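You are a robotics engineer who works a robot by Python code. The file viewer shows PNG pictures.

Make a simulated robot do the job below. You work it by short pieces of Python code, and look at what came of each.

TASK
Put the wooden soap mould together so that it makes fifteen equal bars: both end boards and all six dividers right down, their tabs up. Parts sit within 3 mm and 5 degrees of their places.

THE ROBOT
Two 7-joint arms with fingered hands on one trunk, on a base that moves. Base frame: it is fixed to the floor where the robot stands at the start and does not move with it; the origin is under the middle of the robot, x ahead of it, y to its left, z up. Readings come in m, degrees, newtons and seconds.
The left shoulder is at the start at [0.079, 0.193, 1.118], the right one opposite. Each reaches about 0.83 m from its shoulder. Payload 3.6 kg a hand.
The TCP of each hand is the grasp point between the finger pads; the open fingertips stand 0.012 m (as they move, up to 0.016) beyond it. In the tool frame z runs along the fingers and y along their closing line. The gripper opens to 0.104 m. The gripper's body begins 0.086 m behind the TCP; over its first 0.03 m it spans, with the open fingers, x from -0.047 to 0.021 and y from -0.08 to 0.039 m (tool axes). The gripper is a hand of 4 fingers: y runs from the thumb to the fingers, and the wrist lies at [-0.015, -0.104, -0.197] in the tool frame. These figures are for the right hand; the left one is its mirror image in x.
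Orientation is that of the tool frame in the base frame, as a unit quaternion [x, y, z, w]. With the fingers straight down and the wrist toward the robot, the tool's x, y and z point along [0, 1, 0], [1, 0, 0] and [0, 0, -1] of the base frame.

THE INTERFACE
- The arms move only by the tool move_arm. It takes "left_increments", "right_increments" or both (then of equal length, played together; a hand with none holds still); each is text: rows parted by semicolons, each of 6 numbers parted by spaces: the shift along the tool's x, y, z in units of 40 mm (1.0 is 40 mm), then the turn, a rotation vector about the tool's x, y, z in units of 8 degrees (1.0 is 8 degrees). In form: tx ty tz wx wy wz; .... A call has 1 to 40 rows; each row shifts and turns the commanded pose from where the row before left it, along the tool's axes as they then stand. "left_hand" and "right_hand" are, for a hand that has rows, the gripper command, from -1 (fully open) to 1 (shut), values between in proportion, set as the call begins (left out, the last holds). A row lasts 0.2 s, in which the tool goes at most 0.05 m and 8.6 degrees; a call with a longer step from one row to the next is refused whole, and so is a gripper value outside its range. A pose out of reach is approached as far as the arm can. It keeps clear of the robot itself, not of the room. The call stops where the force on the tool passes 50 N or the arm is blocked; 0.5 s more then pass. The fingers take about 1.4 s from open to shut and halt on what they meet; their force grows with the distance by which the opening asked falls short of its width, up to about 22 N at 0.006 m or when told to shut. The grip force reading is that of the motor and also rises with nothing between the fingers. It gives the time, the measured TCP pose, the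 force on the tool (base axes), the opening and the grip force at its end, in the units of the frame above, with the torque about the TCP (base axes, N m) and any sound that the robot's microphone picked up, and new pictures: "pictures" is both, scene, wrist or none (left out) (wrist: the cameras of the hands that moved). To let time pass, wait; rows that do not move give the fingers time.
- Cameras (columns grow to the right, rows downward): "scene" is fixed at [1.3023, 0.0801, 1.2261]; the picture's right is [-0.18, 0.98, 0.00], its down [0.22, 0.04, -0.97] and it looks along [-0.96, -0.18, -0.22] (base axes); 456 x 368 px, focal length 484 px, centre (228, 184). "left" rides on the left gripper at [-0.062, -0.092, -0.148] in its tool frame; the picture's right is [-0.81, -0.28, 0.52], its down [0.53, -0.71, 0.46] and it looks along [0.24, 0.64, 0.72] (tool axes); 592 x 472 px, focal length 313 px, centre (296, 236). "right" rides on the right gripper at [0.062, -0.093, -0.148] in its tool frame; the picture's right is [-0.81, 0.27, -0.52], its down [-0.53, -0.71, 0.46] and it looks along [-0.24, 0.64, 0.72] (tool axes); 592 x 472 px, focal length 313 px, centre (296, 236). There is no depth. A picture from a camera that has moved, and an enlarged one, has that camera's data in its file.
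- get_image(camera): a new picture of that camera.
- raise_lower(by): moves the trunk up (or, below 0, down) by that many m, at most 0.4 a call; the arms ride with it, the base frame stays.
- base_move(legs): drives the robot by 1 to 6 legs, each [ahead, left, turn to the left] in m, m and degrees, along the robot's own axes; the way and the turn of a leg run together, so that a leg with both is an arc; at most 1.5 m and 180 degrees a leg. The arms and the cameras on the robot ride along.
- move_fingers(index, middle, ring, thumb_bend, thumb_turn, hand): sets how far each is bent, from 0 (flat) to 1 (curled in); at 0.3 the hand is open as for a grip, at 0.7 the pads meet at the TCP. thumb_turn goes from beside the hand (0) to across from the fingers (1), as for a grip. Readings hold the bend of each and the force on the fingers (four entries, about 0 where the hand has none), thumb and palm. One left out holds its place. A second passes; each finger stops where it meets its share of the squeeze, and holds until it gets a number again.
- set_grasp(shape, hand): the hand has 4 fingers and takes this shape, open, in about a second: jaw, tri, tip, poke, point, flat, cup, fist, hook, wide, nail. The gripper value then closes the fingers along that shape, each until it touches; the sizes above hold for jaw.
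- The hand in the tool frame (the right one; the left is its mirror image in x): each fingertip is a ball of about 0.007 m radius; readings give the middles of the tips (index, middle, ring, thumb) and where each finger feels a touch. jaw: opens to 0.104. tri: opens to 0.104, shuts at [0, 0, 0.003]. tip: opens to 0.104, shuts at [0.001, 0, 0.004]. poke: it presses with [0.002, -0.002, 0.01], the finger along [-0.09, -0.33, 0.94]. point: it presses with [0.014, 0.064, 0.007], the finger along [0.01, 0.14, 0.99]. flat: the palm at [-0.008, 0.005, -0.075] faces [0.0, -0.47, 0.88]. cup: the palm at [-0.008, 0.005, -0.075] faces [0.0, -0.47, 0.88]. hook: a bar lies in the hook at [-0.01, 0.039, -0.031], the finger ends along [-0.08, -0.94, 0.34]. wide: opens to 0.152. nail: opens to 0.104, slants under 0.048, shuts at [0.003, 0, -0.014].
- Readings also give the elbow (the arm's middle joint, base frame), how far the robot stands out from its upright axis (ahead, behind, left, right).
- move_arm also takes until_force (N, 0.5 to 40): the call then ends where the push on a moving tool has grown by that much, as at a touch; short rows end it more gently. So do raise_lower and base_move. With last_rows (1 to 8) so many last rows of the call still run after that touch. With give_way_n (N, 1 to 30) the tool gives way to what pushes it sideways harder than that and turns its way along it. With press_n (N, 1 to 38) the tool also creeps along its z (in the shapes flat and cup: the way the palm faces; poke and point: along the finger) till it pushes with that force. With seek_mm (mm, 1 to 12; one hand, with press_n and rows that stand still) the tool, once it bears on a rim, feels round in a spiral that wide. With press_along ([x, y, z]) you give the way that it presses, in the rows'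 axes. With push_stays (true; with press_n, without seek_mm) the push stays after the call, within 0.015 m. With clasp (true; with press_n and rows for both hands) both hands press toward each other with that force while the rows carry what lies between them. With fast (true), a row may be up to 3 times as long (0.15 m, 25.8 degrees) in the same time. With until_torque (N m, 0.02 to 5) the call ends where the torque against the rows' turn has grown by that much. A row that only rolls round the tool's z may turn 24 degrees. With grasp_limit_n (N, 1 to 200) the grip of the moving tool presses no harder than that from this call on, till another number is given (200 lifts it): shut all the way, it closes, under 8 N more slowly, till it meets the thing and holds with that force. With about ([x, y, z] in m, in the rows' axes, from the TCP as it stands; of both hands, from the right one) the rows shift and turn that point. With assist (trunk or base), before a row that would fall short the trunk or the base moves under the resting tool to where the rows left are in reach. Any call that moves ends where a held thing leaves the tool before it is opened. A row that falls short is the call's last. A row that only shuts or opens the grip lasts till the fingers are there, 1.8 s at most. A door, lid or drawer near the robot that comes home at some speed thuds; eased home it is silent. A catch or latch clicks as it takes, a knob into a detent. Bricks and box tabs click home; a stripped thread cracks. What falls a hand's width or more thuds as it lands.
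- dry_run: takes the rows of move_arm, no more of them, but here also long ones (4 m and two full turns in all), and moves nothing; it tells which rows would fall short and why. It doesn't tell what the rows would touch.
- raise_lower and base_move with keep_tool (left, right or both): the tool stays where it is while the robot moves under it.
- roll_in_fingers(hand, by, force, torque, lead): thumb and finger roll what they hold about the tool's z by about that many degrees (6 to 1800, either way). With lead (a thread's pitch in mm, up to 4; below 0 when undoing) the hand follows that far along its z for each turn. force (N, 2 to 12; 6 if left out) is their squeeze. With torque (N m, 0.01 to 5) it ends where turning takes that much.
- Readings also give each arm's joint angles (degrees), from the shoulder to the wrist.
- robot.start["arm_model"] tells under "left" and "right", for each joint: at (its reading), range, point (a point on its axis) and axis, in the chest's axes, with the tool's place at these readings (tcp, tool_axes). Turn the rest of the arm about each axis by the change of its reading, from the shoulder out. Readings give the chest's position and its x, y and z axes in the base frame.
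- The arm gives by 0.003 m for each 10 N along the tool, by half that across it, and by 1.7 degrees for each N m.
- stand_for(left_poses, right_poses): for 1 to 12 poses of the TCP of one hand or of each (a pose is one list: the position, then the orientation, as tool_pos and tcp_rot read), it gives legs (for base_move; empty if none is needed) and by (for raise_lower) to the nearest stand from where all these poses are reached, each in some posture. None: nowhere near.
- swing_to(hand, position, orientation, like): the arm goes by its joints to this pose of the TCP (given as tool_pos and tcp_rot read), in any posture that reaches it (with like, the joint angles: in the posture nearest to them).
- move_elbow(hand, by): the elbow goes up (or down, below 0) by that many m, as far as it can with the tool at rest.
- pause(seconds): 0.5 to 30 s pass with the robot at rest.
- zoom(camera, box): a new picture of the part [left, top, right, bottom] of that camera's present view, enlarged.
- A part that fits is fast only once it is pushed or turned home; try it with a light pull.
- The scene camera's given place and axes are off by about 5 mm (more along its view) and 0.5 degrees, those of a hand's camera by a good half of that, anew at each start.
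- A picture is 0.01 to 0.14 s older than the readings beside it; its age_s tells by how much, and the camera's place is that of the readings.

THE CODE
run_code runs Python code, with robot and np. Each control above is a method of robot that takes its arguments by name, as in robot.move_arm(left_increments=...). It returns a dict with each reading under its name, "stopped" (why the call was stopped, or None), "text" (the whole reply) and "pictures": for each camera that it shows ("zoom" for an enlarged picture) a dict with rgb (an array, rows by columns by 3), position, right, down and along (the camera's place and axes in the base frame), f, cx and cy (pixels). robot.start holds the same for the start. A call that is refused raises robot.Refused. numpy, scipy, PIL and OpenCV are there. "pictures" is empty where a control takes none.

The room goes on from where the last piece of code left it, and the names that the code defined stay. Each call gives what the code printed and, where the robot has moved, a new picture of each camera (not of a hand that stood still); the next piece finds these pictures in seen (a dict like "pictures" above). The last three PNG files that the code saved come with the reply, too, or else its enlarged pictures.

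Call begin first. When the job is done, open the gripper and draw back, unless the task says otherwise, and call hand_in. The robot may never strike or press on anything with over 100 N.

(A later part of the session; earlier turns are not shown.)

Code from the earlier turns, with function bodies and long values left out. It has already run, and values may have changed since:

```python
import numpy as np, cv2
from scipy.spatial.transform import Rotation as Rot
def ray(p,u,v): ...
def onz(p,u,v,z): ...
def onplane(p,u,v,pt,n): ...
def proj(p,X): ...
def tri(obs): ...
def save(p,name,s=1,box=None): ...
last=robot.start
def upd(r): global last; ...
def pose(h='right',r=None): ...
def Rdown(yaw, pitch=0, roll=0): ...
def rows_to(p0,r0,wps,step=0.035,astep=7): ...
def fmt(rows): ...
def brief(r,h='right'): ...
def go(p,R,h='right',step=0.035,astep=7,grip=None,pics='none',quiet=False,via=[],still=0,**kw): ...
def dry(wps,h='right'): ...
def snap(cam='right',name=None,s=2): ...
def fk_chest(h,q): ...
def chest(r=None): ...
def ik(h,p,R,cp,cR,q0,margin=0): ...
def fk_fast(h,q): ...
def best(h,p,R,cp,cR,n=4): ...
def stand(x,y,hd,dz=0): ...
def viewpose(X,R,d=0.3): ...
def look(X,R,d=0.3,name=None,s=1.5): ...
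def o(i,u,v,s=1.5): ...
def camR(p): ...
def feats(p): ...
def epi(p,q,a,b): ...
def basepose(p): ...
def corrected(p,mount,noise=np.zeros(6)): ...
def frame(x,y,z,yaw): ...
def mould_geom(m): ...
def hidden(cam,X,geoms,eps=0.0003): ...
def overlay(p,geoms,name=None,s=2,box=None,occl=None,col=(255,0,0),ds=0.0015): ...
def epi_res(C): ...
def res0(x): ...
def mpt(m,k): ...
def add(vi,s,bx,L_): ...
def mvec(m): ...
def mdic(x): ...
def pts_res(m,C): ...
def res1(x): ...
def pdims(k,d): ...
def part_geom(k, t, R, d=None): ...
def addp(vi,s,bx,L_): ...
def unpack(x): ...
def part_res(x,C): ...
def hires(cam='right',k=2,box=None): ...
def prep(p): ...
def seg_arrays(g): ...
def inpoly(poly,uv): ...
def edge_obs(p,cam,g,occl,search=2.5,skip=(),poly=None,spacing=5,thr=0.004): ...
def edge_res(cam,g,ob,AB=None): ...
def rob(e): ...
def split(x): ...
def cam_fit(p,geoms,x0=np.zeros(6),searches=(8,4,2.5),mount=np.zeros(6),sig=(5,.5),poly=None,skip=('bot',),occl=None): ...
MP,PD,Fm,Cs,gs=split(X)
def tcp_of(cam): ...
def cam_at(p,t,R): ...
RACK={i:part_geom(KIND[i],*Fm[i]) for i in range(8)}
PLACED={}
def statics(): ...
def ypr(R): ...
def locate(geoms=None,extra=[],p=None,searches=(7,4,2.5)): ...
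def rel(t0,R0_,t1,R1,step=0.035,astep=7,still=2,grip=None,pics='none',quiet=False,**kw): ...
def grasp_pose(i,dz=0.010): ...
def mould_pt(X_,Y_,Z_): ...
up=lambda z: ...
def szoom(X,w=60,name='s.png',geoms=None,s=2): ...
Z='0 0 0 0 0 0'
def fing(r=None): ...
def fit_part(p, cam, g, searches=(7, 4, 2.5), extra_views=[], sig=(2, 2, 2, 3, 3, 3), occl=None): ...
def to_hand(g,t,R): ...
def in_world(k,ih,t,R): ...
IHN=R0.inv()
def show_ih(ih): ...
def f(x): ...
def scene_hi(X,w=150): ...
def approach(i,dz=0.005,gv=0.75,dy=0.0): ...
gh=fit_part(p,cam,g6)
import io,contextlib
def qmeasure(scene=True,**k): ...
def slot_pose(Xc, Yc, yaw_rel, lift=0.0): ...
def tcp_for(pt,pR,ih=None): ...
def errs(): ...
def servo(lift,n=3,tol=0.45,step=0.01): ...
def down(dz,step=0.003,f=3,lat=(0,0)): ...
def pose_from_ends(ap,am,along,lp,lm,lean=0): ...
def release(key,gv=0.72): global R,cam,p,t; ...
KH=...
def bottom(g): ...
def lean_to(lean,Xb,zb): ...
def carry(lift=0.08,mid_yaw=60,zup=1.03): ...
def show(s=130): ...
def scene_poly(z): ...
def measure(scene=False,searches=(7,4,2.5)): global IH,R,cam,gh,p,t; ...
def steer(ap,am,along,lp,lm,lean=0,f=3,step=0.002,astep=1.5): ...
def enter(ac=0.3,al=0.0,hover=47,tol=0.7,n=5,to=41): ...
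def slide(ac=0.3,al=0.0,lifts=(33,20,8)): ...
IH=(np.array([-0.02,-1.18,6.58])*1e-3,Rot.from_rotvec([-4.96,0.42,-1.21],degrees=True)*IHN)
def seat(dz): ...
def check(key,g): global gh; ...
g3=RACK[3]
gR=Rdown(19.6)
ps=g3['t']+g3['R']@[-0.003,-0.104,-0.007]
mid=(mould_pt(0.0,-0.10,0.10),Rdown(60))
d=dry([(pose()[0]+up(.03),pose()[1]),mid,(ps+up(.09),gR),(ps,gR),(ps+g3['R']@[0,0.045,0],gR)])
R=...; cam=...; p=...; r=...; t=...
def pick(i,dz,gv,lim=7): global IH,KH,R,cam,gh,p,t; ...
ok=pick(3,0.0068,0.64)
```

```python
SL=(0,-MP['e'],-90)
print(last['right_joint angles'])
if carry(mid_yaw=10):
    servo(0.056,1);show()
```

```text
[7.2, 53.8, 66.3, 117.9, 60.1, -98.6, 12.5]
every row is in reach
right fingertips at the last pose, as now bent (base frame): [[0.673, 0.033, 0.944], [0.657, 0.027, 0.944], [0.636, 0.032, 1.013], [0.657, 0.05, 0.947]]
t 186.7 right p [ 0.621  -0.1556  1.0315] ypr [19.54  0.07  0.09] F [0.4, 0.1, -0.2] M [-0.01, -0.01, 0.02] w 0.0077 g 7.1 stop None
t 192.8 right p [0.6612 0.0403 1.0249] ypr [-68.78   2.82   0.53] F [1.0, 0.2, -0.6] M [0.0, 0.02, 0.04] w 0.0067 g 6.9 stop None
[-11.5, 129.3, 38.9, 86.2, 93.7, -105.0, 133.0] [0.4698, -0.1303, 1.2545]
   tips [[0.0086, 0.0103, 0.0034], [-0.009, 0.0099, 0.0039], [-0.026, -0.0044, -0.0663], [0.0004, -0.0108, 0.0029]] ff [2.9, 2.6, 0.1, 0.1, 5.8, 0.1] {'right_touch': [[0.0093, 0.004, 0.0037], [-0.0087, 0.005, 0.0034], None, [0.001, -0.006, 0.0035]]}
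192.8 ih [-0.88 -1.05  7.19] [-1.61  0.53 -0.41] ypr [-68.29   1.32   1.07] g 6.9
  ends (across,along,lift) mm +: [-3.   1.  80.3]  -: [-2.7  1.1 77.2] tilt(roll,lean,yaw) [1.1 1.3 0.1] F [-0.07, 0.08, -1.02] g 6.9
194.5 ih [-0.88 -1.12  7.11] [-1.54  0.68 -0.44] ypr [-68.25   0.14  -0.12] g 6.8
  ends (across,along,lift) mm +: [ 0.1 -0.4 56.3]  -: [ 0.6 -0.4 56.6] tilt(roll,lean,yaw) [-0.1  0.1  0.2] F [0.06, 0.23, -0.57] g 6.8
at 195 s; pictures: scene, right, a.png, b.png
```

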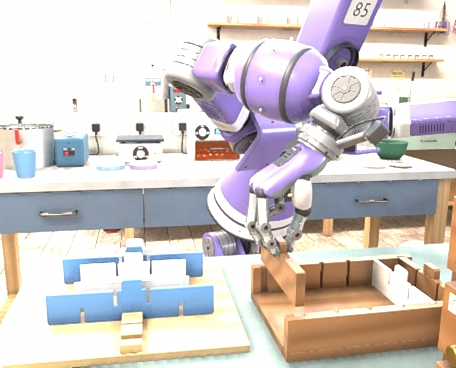

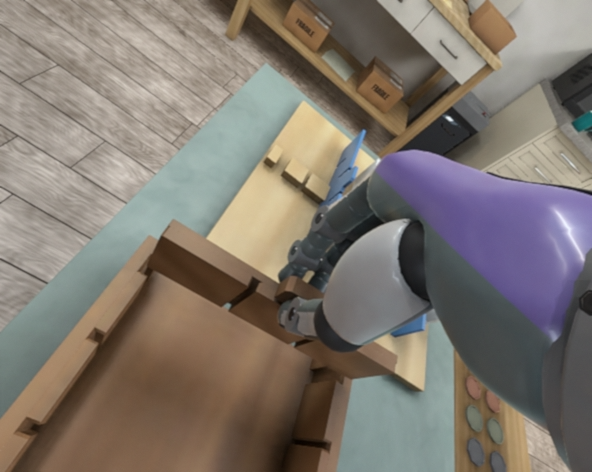

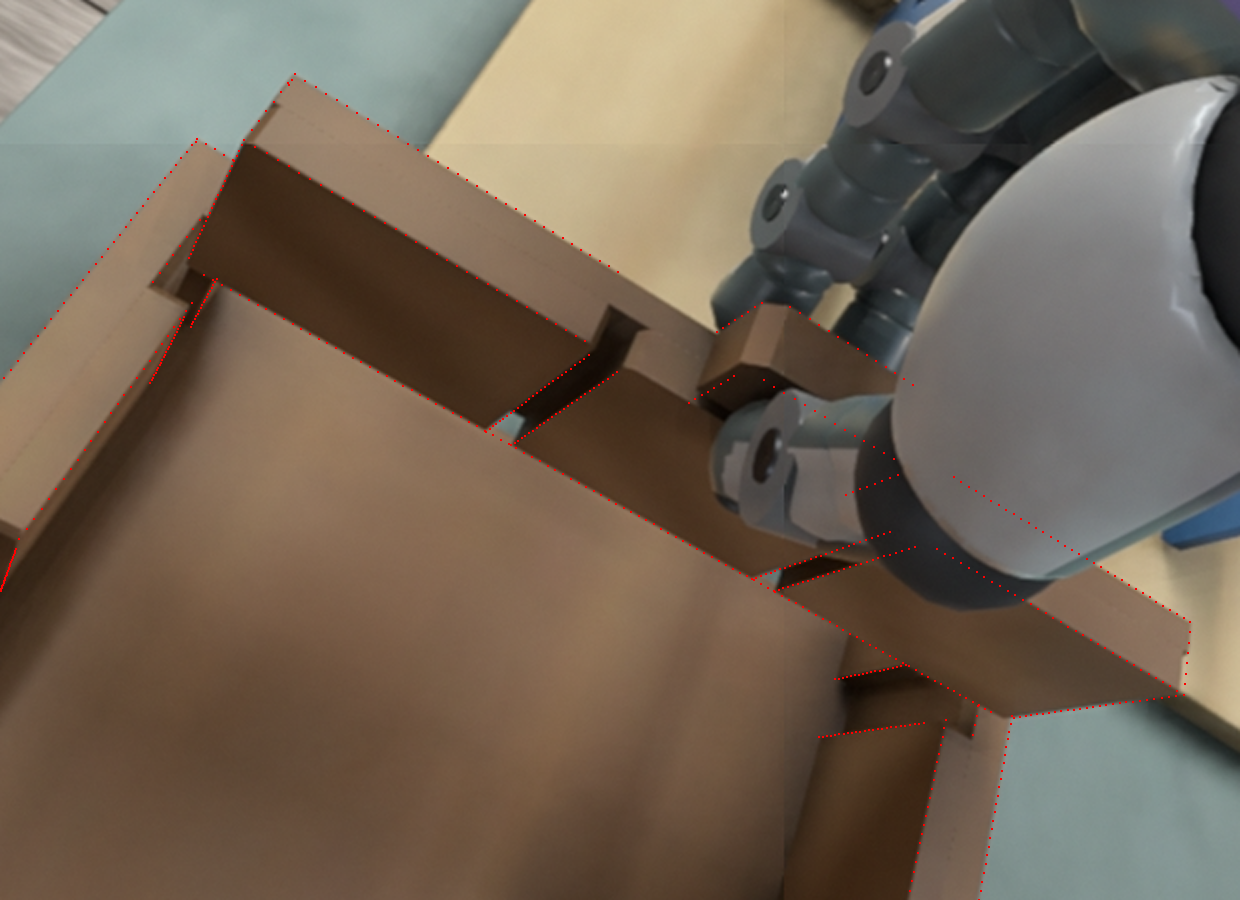

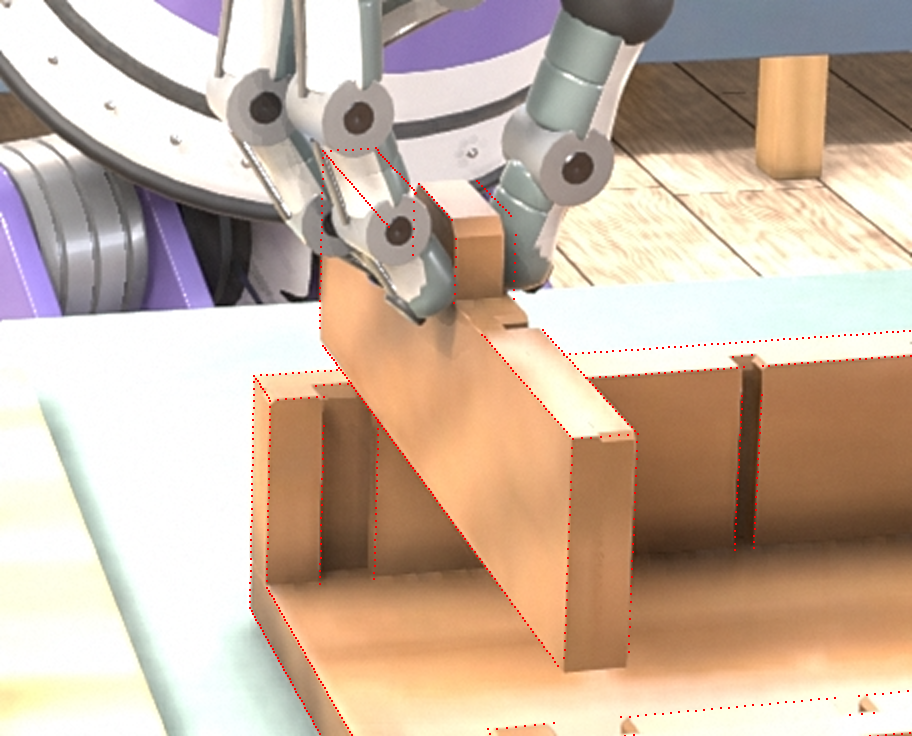

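```python
def step_to(lift,ac=0.0,al=0.0,gain=0.6,searches=(10,6,4,2.5),f=3,step=0.003):
    with contextlib.redirect_stdout(io.StringIO()): E,a_=errs()
    big=np.abs(E[:,0]-ac).max()>2 or abs(E[0,1]-al)>2
    g_=0.9 if big else gain
    dl=(E[0,2]-E[1,2])/2*(1-g_)
    t1,R1=tcp_for(*pose_from_ends(E[0,0]+g_*(ac-E[0,0]),E[1,0]+g_*(ac-E[1,0]),E[0,1]+g_*(al-E[0,1]),lift+dl,lift-dl,a_[1]*(1-g_)))
    r=rel(t,R,t1,R1,step=step,astep=1.5,still=2,quiet=True,until_force=f)
    if r['stopped']:print(r['stopped'][:80])
    qmeasure(searches=searches);return errs()
def enter(ac=0.0,al=0.0,hover=47.5,tol=0.9,n=6,to=41):
    for i in range(n):
        E,a_=step_to(hover,ac,al,searches=(14,8,4,2.5))
        if np.abs(E[:,0]-ac).max()<tol and abs(E[0,1]-al)<tol+.2 and abs(a_[0])<0.8: break
    else: return False
    E,a_=step_to(to,ac,al,gain=0.5)
    return E[:,2].max()<to+2
def slide(ac=0.0,al=0.0,lifts=(33,20,8)):
    for lift in lifts:
        E,a_=step_to(lift,ac,al,searches=(6,4,2.5))
        if np.abs(E[:,2]-lift).max()>2.5 or last['stopped']: return False
    E,a_=seat(E[:,2].mean()*1e-3+0.002)
    return E[:,2].mean()<1.6
ok=enter();print(ok)
if ok: ok=slide();print(ok)
show()
```

```text
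195.7 ih [-0.84 -1.1   7.17] [-1.52  0.69 -0.44] ypr [-68.25   0.16  -0.1 ] g 7.1
  ends (across,along,lift) mm +: [-0.3 -1.3 47.2]  -: [ 0.2 -1.3 47.5] tilt(roll,lean,yaw) [-0.1  0.2  0.2] F [0.17, 0.14, -0.63] g 7.1
196.5 ih [-0.85 -1.13  7.1 ] [-1.49  0.66 -0.45] ypr [-68.76   0.1    0.41] g 7.4
  ends (across,along,lift) mm +: [-0.3  0.6 47.8]  -: [-1.2  0.6 46.6] tilt(roll,lean,yaw) [ 0.4  0.1 -0.3] F [-0.17, 0.48, -1.13] g 7.4
197.3 ih [-1.05 -1.52  7.3 ] [-3.44  0.88 -2.81] ypr [-66.03  -2.1    0.17] g 7.0
  ends (across,along,lift) mm +: [-2.1 -0.1 47.7]  -: [ 4.8  0.1 47.2] tilt(roll,lean,yaw) [ 0.2 -2.1  2.4] F [0.1, -0.02, -0.85] g 7.0
198.3 ih [-0.59 -1.25  7.03] [-3.38  1.53 -0.71] ypr [-70.36  -0.02   0.69] g 6.7
  ends (across,along,lift) mm +: [ 3.2  1.  48.9]  -: [-2.4  1.1 46.9] tilt(roll,lean,yaw) [ 0.7 -0.  -1.9] F [-0.18, 0.16, -0.94] g 6.7
199.3 ih [-0.57 -1.26  7.01] [-3.43  1.56 -0.67] ypr [-68.58   0.06   0.24] g 7.0
  ends (across,along,lift) mm +: [-0.3 -0.3 47.8]  -: [-0.8 -0.3 47.1] tilt(roll,lean,yaw) [ 0.2  0.1 -0.2] F [-0.1, -0.19, -1.05] g 7.0
200.5 ih [-0.56 -1.21  7.06] [-3.79  1.38 -0.86] ypr [-68.39  -0.31   0.06] g 7.4
  ends (across,along,lift) mm +: [-0.3 -0.2 41.8]  -: [-0.2 -0.2 41.6] tilt(roll,lean,yaw) [ 0.1 -0.3  0. ] F [0.43, -0.08, -0.5] g 7.4
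True
201.7 ih [-0.7  -1.2   7.01] [-3.53  1.57 -0.88] ypr [-68.37   0.01  -0.29] g 6.8
  ends (across,along,lift) mm +: [-0.3 -0.1 31.9]  -: [-0.2 -0.1 32.7] tilt(roll,lean,yaw) [-0.3  0.   0. ] F [0.09, 0.06, -0.67] g 6.8
203.3 ih [-0.72 -1.27  6.97] [-2.96  1.67 -1.04] ypr [-68.25   0.48   0.41] g 6.7
  ends (across,along,lift) mm +: [-0.2  0.5 20.5]  -: [ 0.3  0.5 19.3] tilt(roll,lean,yaw) [0.4 0.5 0.2] F [-0.2, 0.11, -0.17] g 6.7
204.7 ih [-0.66 -1.43  6.73] [-3.19  1.7  -0.96] ypr [-68.34  -0.01  -0.01] g 6.8
  ends (across,along,lift) mm +: [-0.2  0.5  8.1]  -: [-0.   0.5  8.1] tilt(roll,lean,yaw) [-0.  -0.   0.1] F [-0.02, -0.14, -1.46] g 6.8
stopped in row 7 (right hand): the force on the tool changed by as much as was a
206.6 ih [-0.77 -1.5   6.78] [-2.78  1.61 -0.87] ypr [-68.41   0.5   -0.13] g 7.1
  ends (across,along,lift) mm +: [ 0.1 -0.1  0.7]  -: [ 0.1 -0.1  1.1] tilt(roll,lean,yaw) [-0.1  0.5  0. ] F None g 7.1
True
at 207 s; pictures: scene, right, a.png, b.png
```

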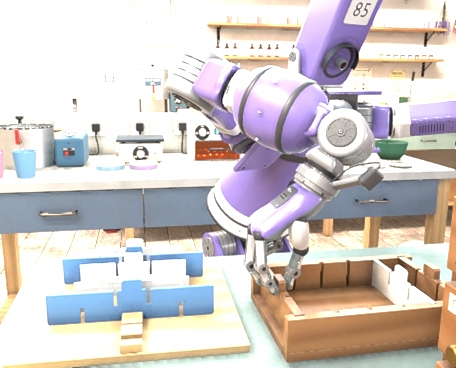

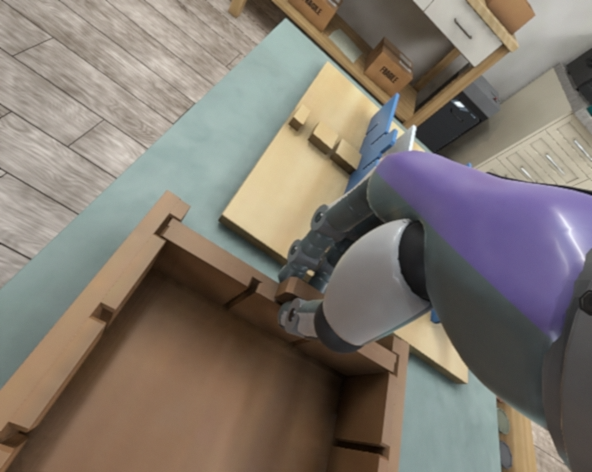

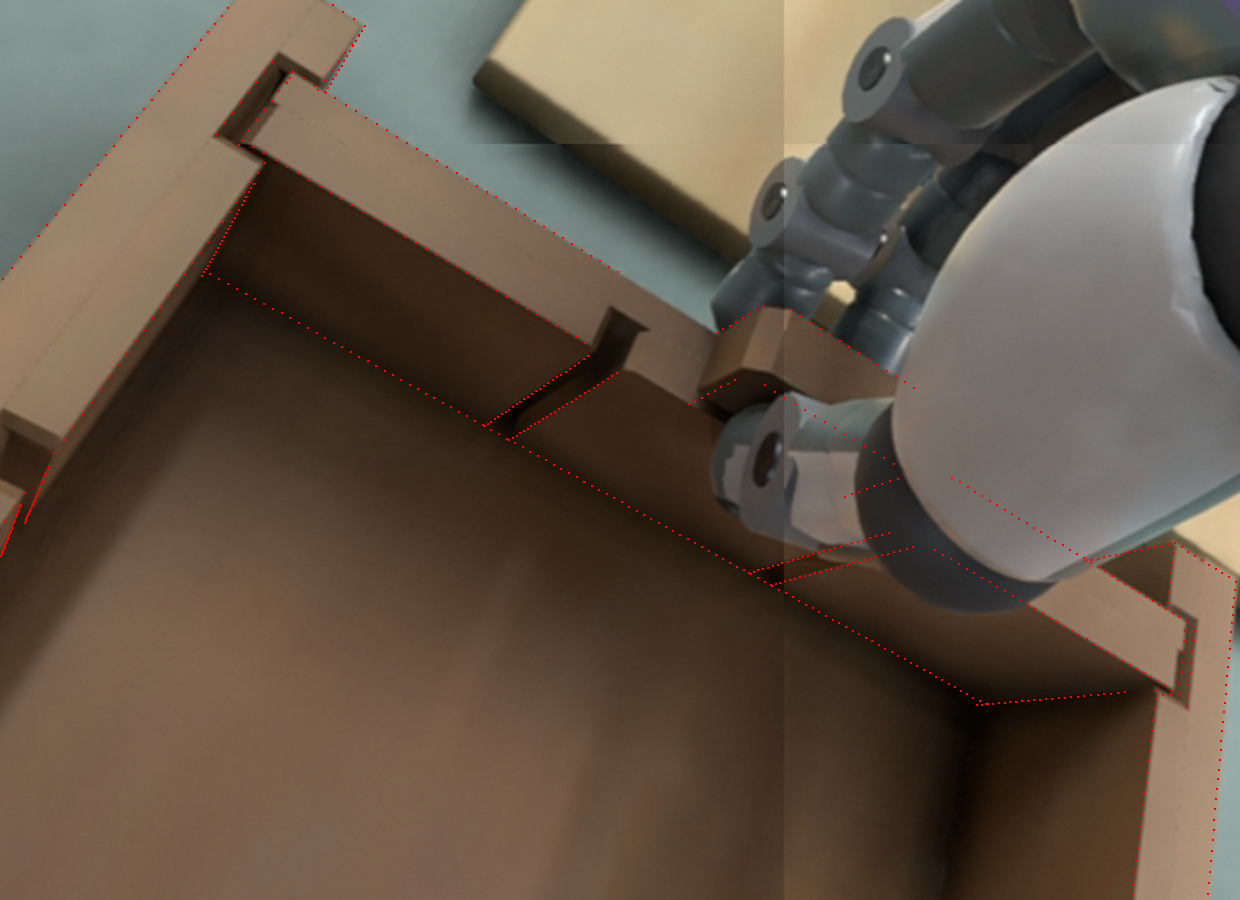

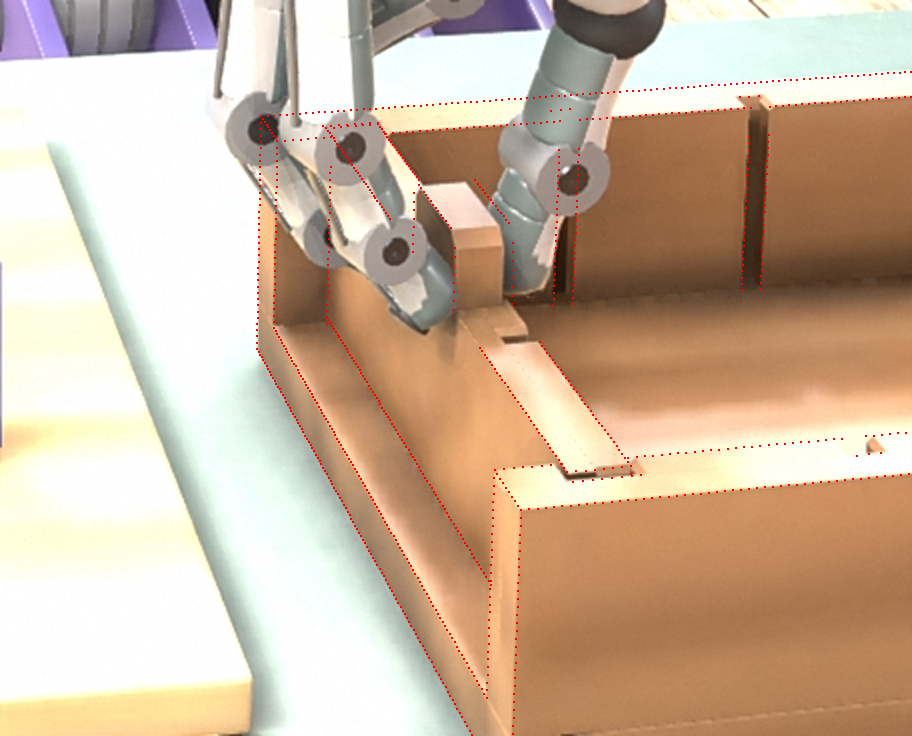

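```python
release('e-',gv=0.62)
overlay(cam,statics(),'b.png',1)
def to_rack(i,gv=0.75,mid_yaw=19):
    t0,R0_=pose();gp,gR=grasp_pose(i)
    m_=mould_pt(0.0,-0.14,0.095)
    w=[(np.r_[t0[:2],1.03],R0_),(m_,Rdown(mid_yaw))]
    d=dry(w+[(gp+up(.07),gR),(gp,gR)])
    if 'every row' not in d['text']: return False
    r=go(gp+up(.07),gR,via=w,grip=gv,still=2);print(last['right_joint angles'])
    return not r['stopped']
ok=to_rack(2) and pick(2,0.0055,0.75);print(ok)
overlay(cam,[gh],'a.png',2,(200,400,820,850))
```

```text
t 208.4 right p [0.6617 0.0374 0.9467] ypr [-69.41   3.23  -1.74] F [-0.9, 0.0, -0.2] M [-0.01, 0.0, 0.0] w 0.0185 g 0.1 stop None
   tips [[0.0091, 0.0161, 0.004], [-0.0088, 0.0175, 0.0032], [-0.0248, -0.0066, -0.0569], [0.0007, -0.0178, 0.0019]] ff [0.1, 0.0, 0.1, 0.0, 0.1, 0.0] {}
t 210.2 right p [0.6617 0.0382 0.9752] ypr [-69.41   3.23  -1.74] F [0.2, -0.3, 0.2] M [0.01, -0.01, -0.02] w 0.0185 g 0.1 stop None
   mean F None
located [0.6607 0.0391 1.0064] [-69.31   3.17  -1.7 ] shift [-0.35 -0.13 -0.42  0.12 -0.03 -0.02]
  part fit [-0.64  0.04 -0.53  0.1  -0.58 -0.  ] n 414 med 0.19 sd [0.04 0.07 0.08 0.07 0.09 0.04]
  ends (across,along,lift) mm +: [-0.1  0.   0.3]  -: [-0.1  0.   0.4] tilt(roll,lean,yaw) [-0.  -0.1  0. ] F [-0.09, 0.03, 0.25] g 0.1
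every row is in reach
right fingertips at the last pose, as now bent (base frame): [[0.616, -0.187, 0.944], [0.622, -0.204, 0.944], [0.605, -0.227, 1.004], [0.586, -0.207, 0.945]]
t 216.2 right p [ 0.6032 -0.2015  1.0211] ypr [19.28  0.03 -0.16] F [0.4, 0.8, 0.3] M [0.0, 0.03, 0.0] w 0.012 g 0.0 stop None
[-0.7, 58.0, 83.5, 114.8, 68.6, -104.9, 9.2]
located [ 0.5989 -0.2004  0.9754] [19.39 -0.05  0.22] shift [ 0.52  1.08  0.16 -0.07  0.1   0.06]
located [ 0.6016 -0.1999  0.9703] [19.5  -0.06  0.23] shift [-0.23  1.11 -0.36 -0.05  0.11 -0.02]
err mm [  0.4934  -0.1681 -27.2257] [[0.0091, 0.0136, 0.0039], [-0.0093, 0.013, 0.0049], [-0.0247, -0.0067, -0.0553], [-0.0005, -0.0143, 0.0039]]
t 220.6 right p [ 0.6033 -0.2006  0.9427] ypr [19.38  0.09 -0.07] F [-0.3, 0.7, -0.7] M [-0.06, 0.0, -0.04] w 0.012 g 0.0 stop None
   mean F [-0.17, -0.23, 0.03]
[0.1, 0.0, 0.1, 0.0, 0.1, 0.0]
located [ 0.6019 -0.2006  0.9425] [19.51 -0.04 -0.29] shift [-1.11  0.62 -0.05  0.09  0.11 -0.11]
err mm [-0.2388 -0.0994  0.5413]
t 222.3 right p [ 0.6035 -0.2003  0.9431] ypr [19.38 -0.04 -0.25] F [0.5, 0.7, 0.1] M [0.01, 0.01, -0.06] w 0.0 g 7.2 stop None
   tips [[0.009, 0.0049, 0.0047], [-0.0088, 0.0066, 0.0035], [-0.0253, -0.0076, -0.0633], [-0.0001, -0.0086, 0.005]] ff [7.5, 2.0, 0.0, 0.1, 8.6, 0.1] {'right_touch': [[0.008, -0.0005, 0.0041], [-0.0085, 0.0013, 0.0045], None, [0.0002, -0.003, 0.0036]]}
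222.3 ih [-0.41 -0.71  5.76] [-1.16  0.15 -1.91] ypr [21.36 -1.27 -0.13] g 7.2
t 224.1 right p [ 0.6029 -0.2005  0.9594] ypr [19.54  0.12 -0.23] F [0.9, 0.2, -0.5] M [-0.01, -0.03, 0.0] w 0.0 g 7.1 stop None
   mean F [-0.1, 0.01, -0.11]
224.1 ih [-1.28 -0.69  5.14] [-0.04  2.61 -5.68] ypr [25.17 -0.24  2.33] g 7.1
225.6 ih [-0.47 -0.57  5.42] [ 0.49  0.11 -7.23] ypr [26.73  0.43 -0.14] g 6.9
   tips [[0.0084, 0.0047, 0.0046], [-0.0088, 0.0066, 0.0035], [-0.0251, -0.0042, -0.0651], [-0.0006, -0.0076, 0.0035]] ff [5.8, 3.5, 0.0, 0.0, 9.3, 0.1] {'right_touch': [[0.0081, 0.0005, 0.0048], [-0.0103, 0.0025, 0.003], None, [0.0014, -0.0031, 0.004]]}
True
at 226 s; pictures: scene, right, b.png, a.png
```

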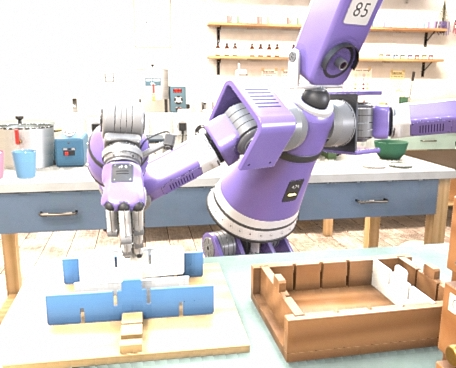

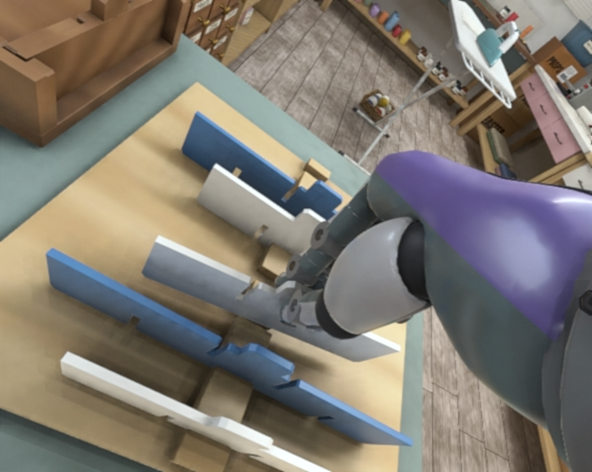

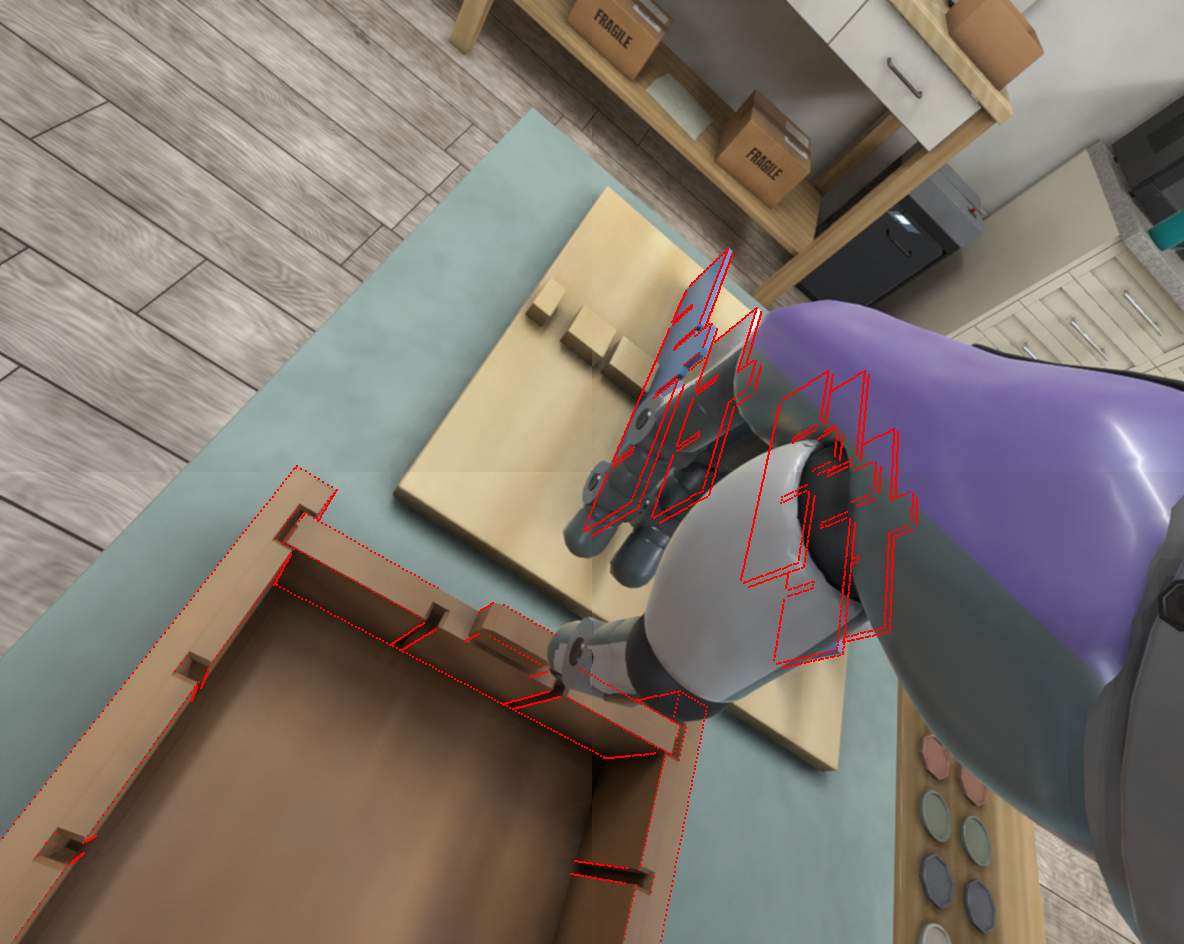

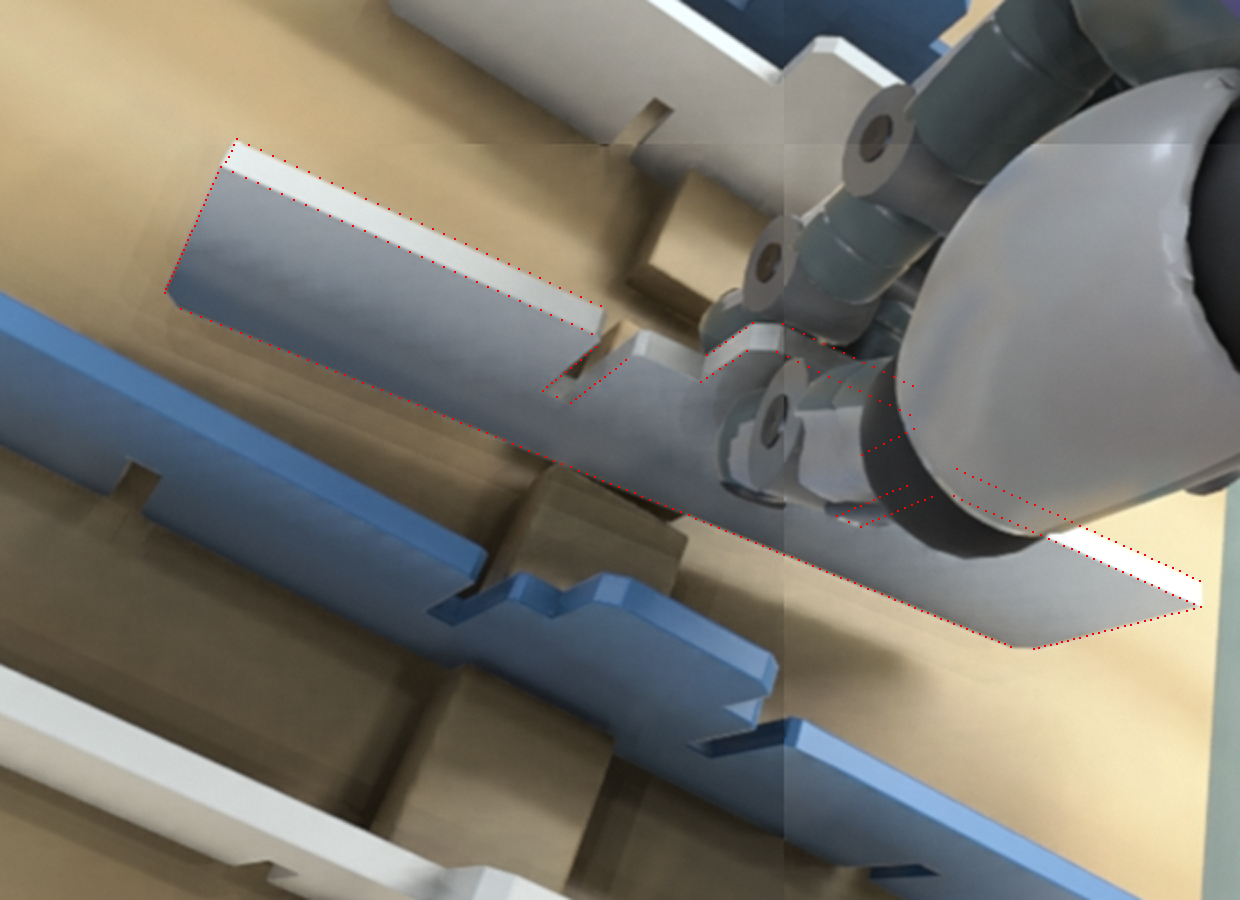

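```python
for i in range(2):
    r=upd(robot.pause(seconds=1.5));qmeasure(searches=(14,8,4,2.5))
rv=(IH[1]*IHN.inv()).as_rotvec(degrees=True)
SL=(0,-1.5*MP['pitch'],90)
if np.abs(rv).max()<10 and carry(mid_yaw=60):
    servo(0.056,1)
show()
```

```text
227.1 ih [-0.46 -0.55  5.4 ] [ 0.52  0.08 -7.19] ypr [26.69  0.46 -0.18] g 6.8
228.6 ih [-0.23 -0.47  5.61] [-0.31  0.48 -9.15] ypr [28.7  -0.14  0.21] g 6.6
every row is in reach
right fingertips at the last pose, as now bent (base frame): [[0.63, 0.089, 0.941], [0.646, 0.096, 0.943], [0.664, 0.089, 1.012], [0.641, 0.079, 0.943]]
t 230.2 right p [ 0.6021 -0.2002  1.0296] ypr [19.54  0.12 -0.23] F [0.3, 0.0, -0.1] M [0.01, -0.01, -0.05] w 0.0 g 7.4 stop None
t 235.5 right p [0.6412 0.0881 1.0286] ypr [102.63   0.1   -0.91] F [-0.8, -0.7, -0.3] M [-0.03, 0.03, -0.02] w 0.0 g 6.9 stop None
[-19.4, 108.2, 58.4, 79.0, 129.4, -75.1, -55.0] [0.4701, -0.2115, 1.185]
   tips [[0.0086, 0.0053, 0.0053], [-0.0084, 0.0077, 0.0037], [-0.0251, -0.0042, -0.0651], [-0.0006, -0.0076, 0.0035]] ff [5.2, 3.4, 0.0, 0.0, 8.5, 0.1] {'right_touch': [[0.009, 0.0017, 0.0045], [-0.0099, 0.0025, 0.004], None, [0.0011, -0.0034, 0.0042]]}
235.5 ih [-0.03 -0.31  5.37] [ 1.78  0.21 -5.8 ] ypr [108.43   2.01  -0.31] g 6.9
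  ends (across,along,lift) mm +: [ 3.1 -0.6 83.3]  -: [-6.  -0.3 84.2] tilt(roll,lean,yaw) [-0.3  2.  -3.1] F [-0.26, 0.34, -0.36] g 6.9
237.4 ih [-0.01 -0.61  5.42] [ 0.56  0.74 -7.75] ypr [113.29  -1.32   0.28] g 6.2
  ends (across,along,lift) mm +: [-1.9  0.6 55.4]  -: [ 3.   0.7 54.6] tilt(roll,lean,yaw) [ 0.3 -1.3  1.7] F [-0.04, -0.01, -0.22] g 6.2
at 237 s; pictures: scene, right, a.png, b.png
```

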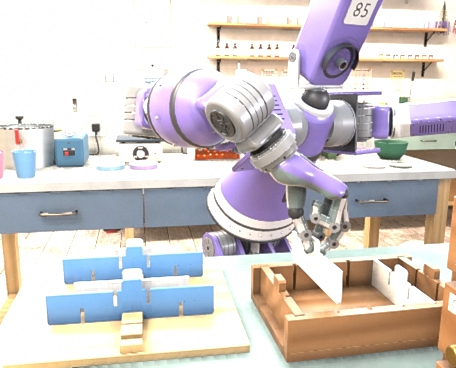

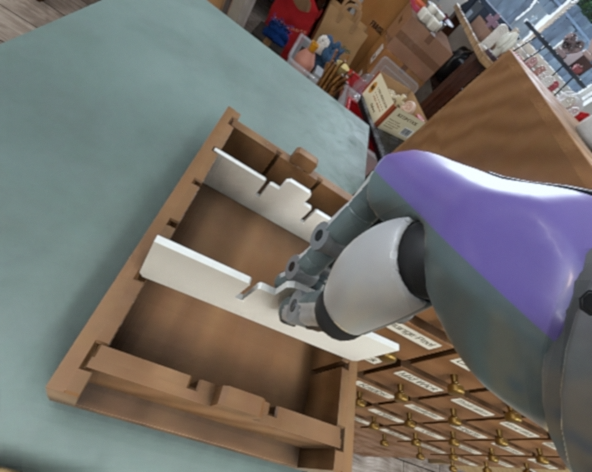

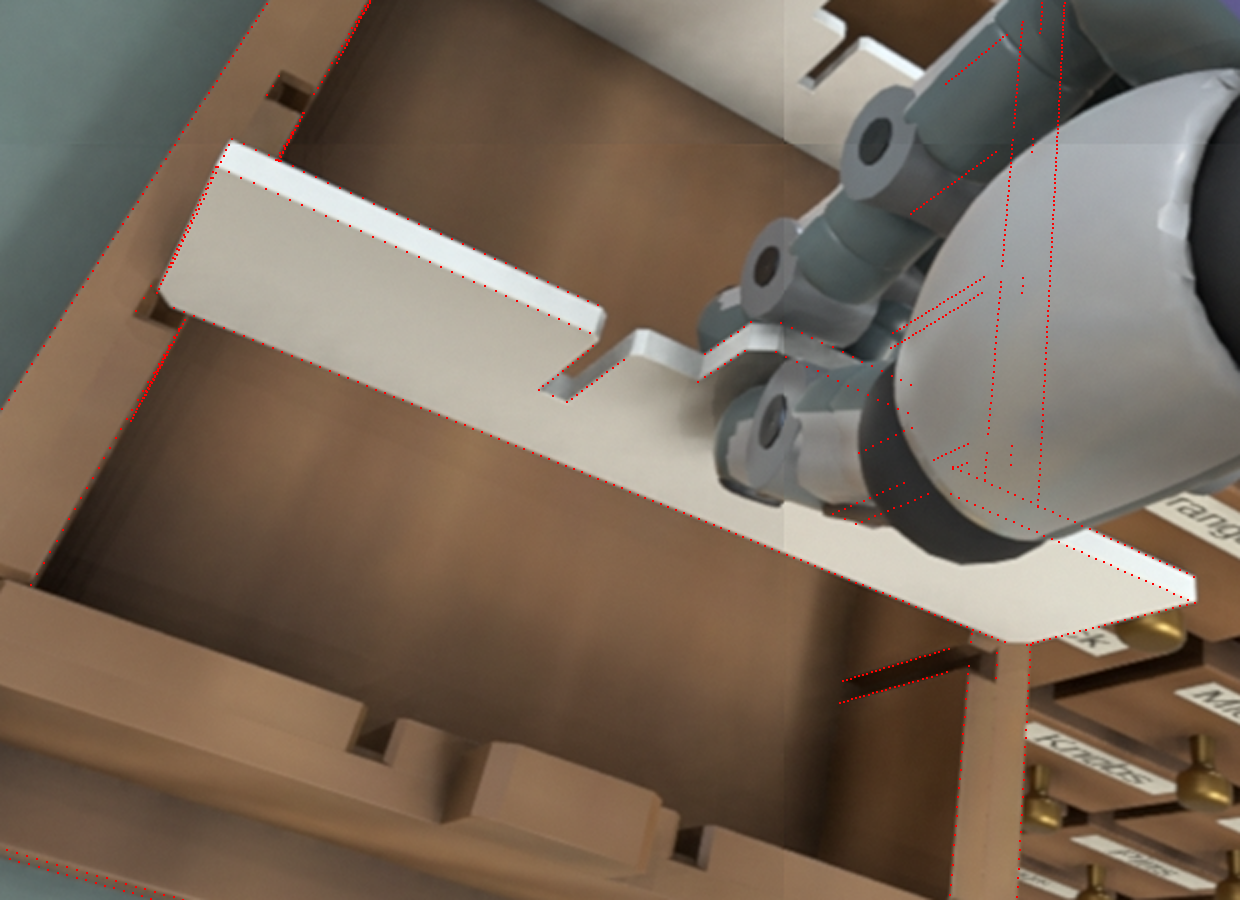

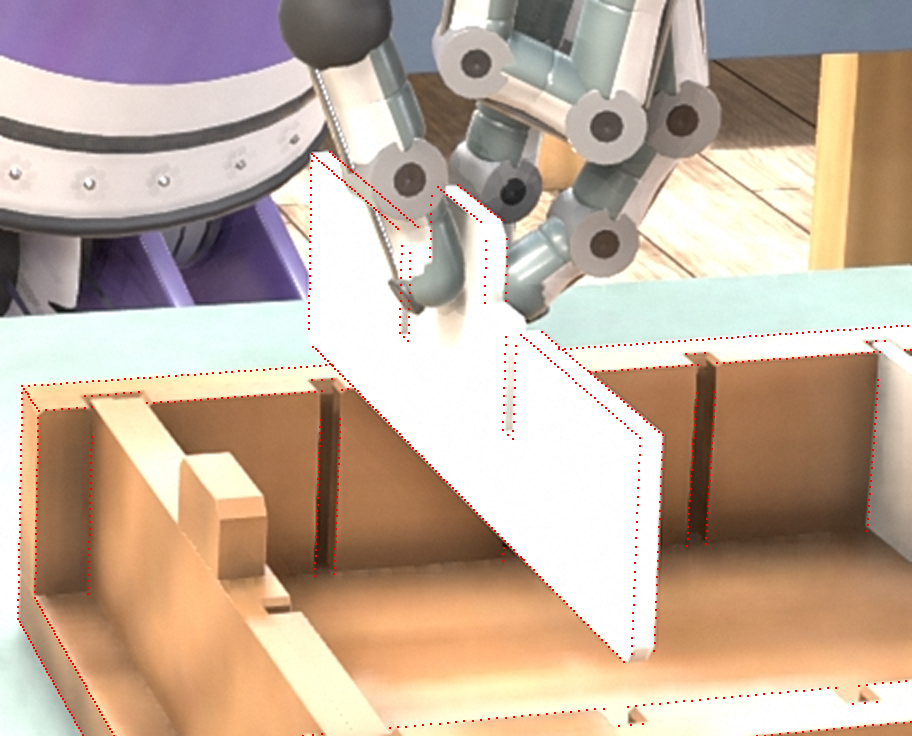

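```python
ok=enter(n=8);print(ok)
if ok: ok=slide();print(ok)
show()
```

```text
238.6 ih [ 0.01 -0.65  5.36] [ 0.55  0.74 -7.74] ypr [111.79  -0.13   0.23] g 6.9
  ends (across,along,lift) mm +: [-0.4  0.1 48. ]  -: [ 0.2  0.1 47.3] tilt(roll,lean,yaw) [ 0.2 -0.1  0.2] F [0.1, 0.35, -0.53] g 6.9
239.8 ih [ 0.02 -0.68  5.27] [ 0.45  0.73 -7.65] ypr [111.72  -0.23   0.2 ] g 6.7
  ends (across,along,lift) mm +: [-0.3  0.2 41.2]  -: [ 0.1  0.2 40.7] tilt(roll,lean,yaw) [ 0.2 -0.2  0.1] F [-0.2, 0.44, -0.15] g 6.7
True
241.0 ih [ 0.03 -0.68  5.27] [ 0.52  0.66 -7.65] ypr [111.71  -0.15   0.16] g 7.4
  ends (across,along,lift) mm +: [ 0.1 -0.1 33.9]  -: [ 0.4 -0.1 33.5] tilt(roll,lean,yaw) [ 0.2 -0.1  0.1] F [0.02, -0.42, -0.23] g 7.4
242.6 ih [ 0.03 -0.68  5.2 ] [ 0.47  0.64 -7.64] ypr [111.75   0.21  -0.02] g 6.9
  ends (across,along,lift) mm +: [-0.4  0.5 19.5]  -: [ 0.1  0.5 19.5] tilt(roll,lean,yaw) [-0.   0.2  0.2] F [-0.58, 0.11, -0.25] g 6.9
244.0 ih [-0.16 -0.63  5.3 ] [ 0.64  0.67 -7.64] ypr [111.72   0.37   0.  ] g 7.4
  ends (across,along,lift) mm +: [-0.3  0.7  7.9]  -: [0.1 0.7 7.9] tilt(roll,lean,yaw) [-0.   0.4  0.1] F [0.95, 0.71, -0.06] g 7.4
stopped in row 7 (right hand): the force on the tool changed by as much as was a
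245.9 ih [-0.13 -0.61  5.28] [ 0.84  0.57 -7.45] ypr [111.55   0.59  -0.07] g 7.6
  ends (across,along,lift) mm +: [-0.   0.5  0.5]  -: [-0.1  0.5  0.7] tilt(roll,lean,yaw) [-0.1  0.6 -0. ] F [0.51, -0.2, 4.55] g 7.6
True
at 246 s; pictures: scene, right, a.png, b.png
```

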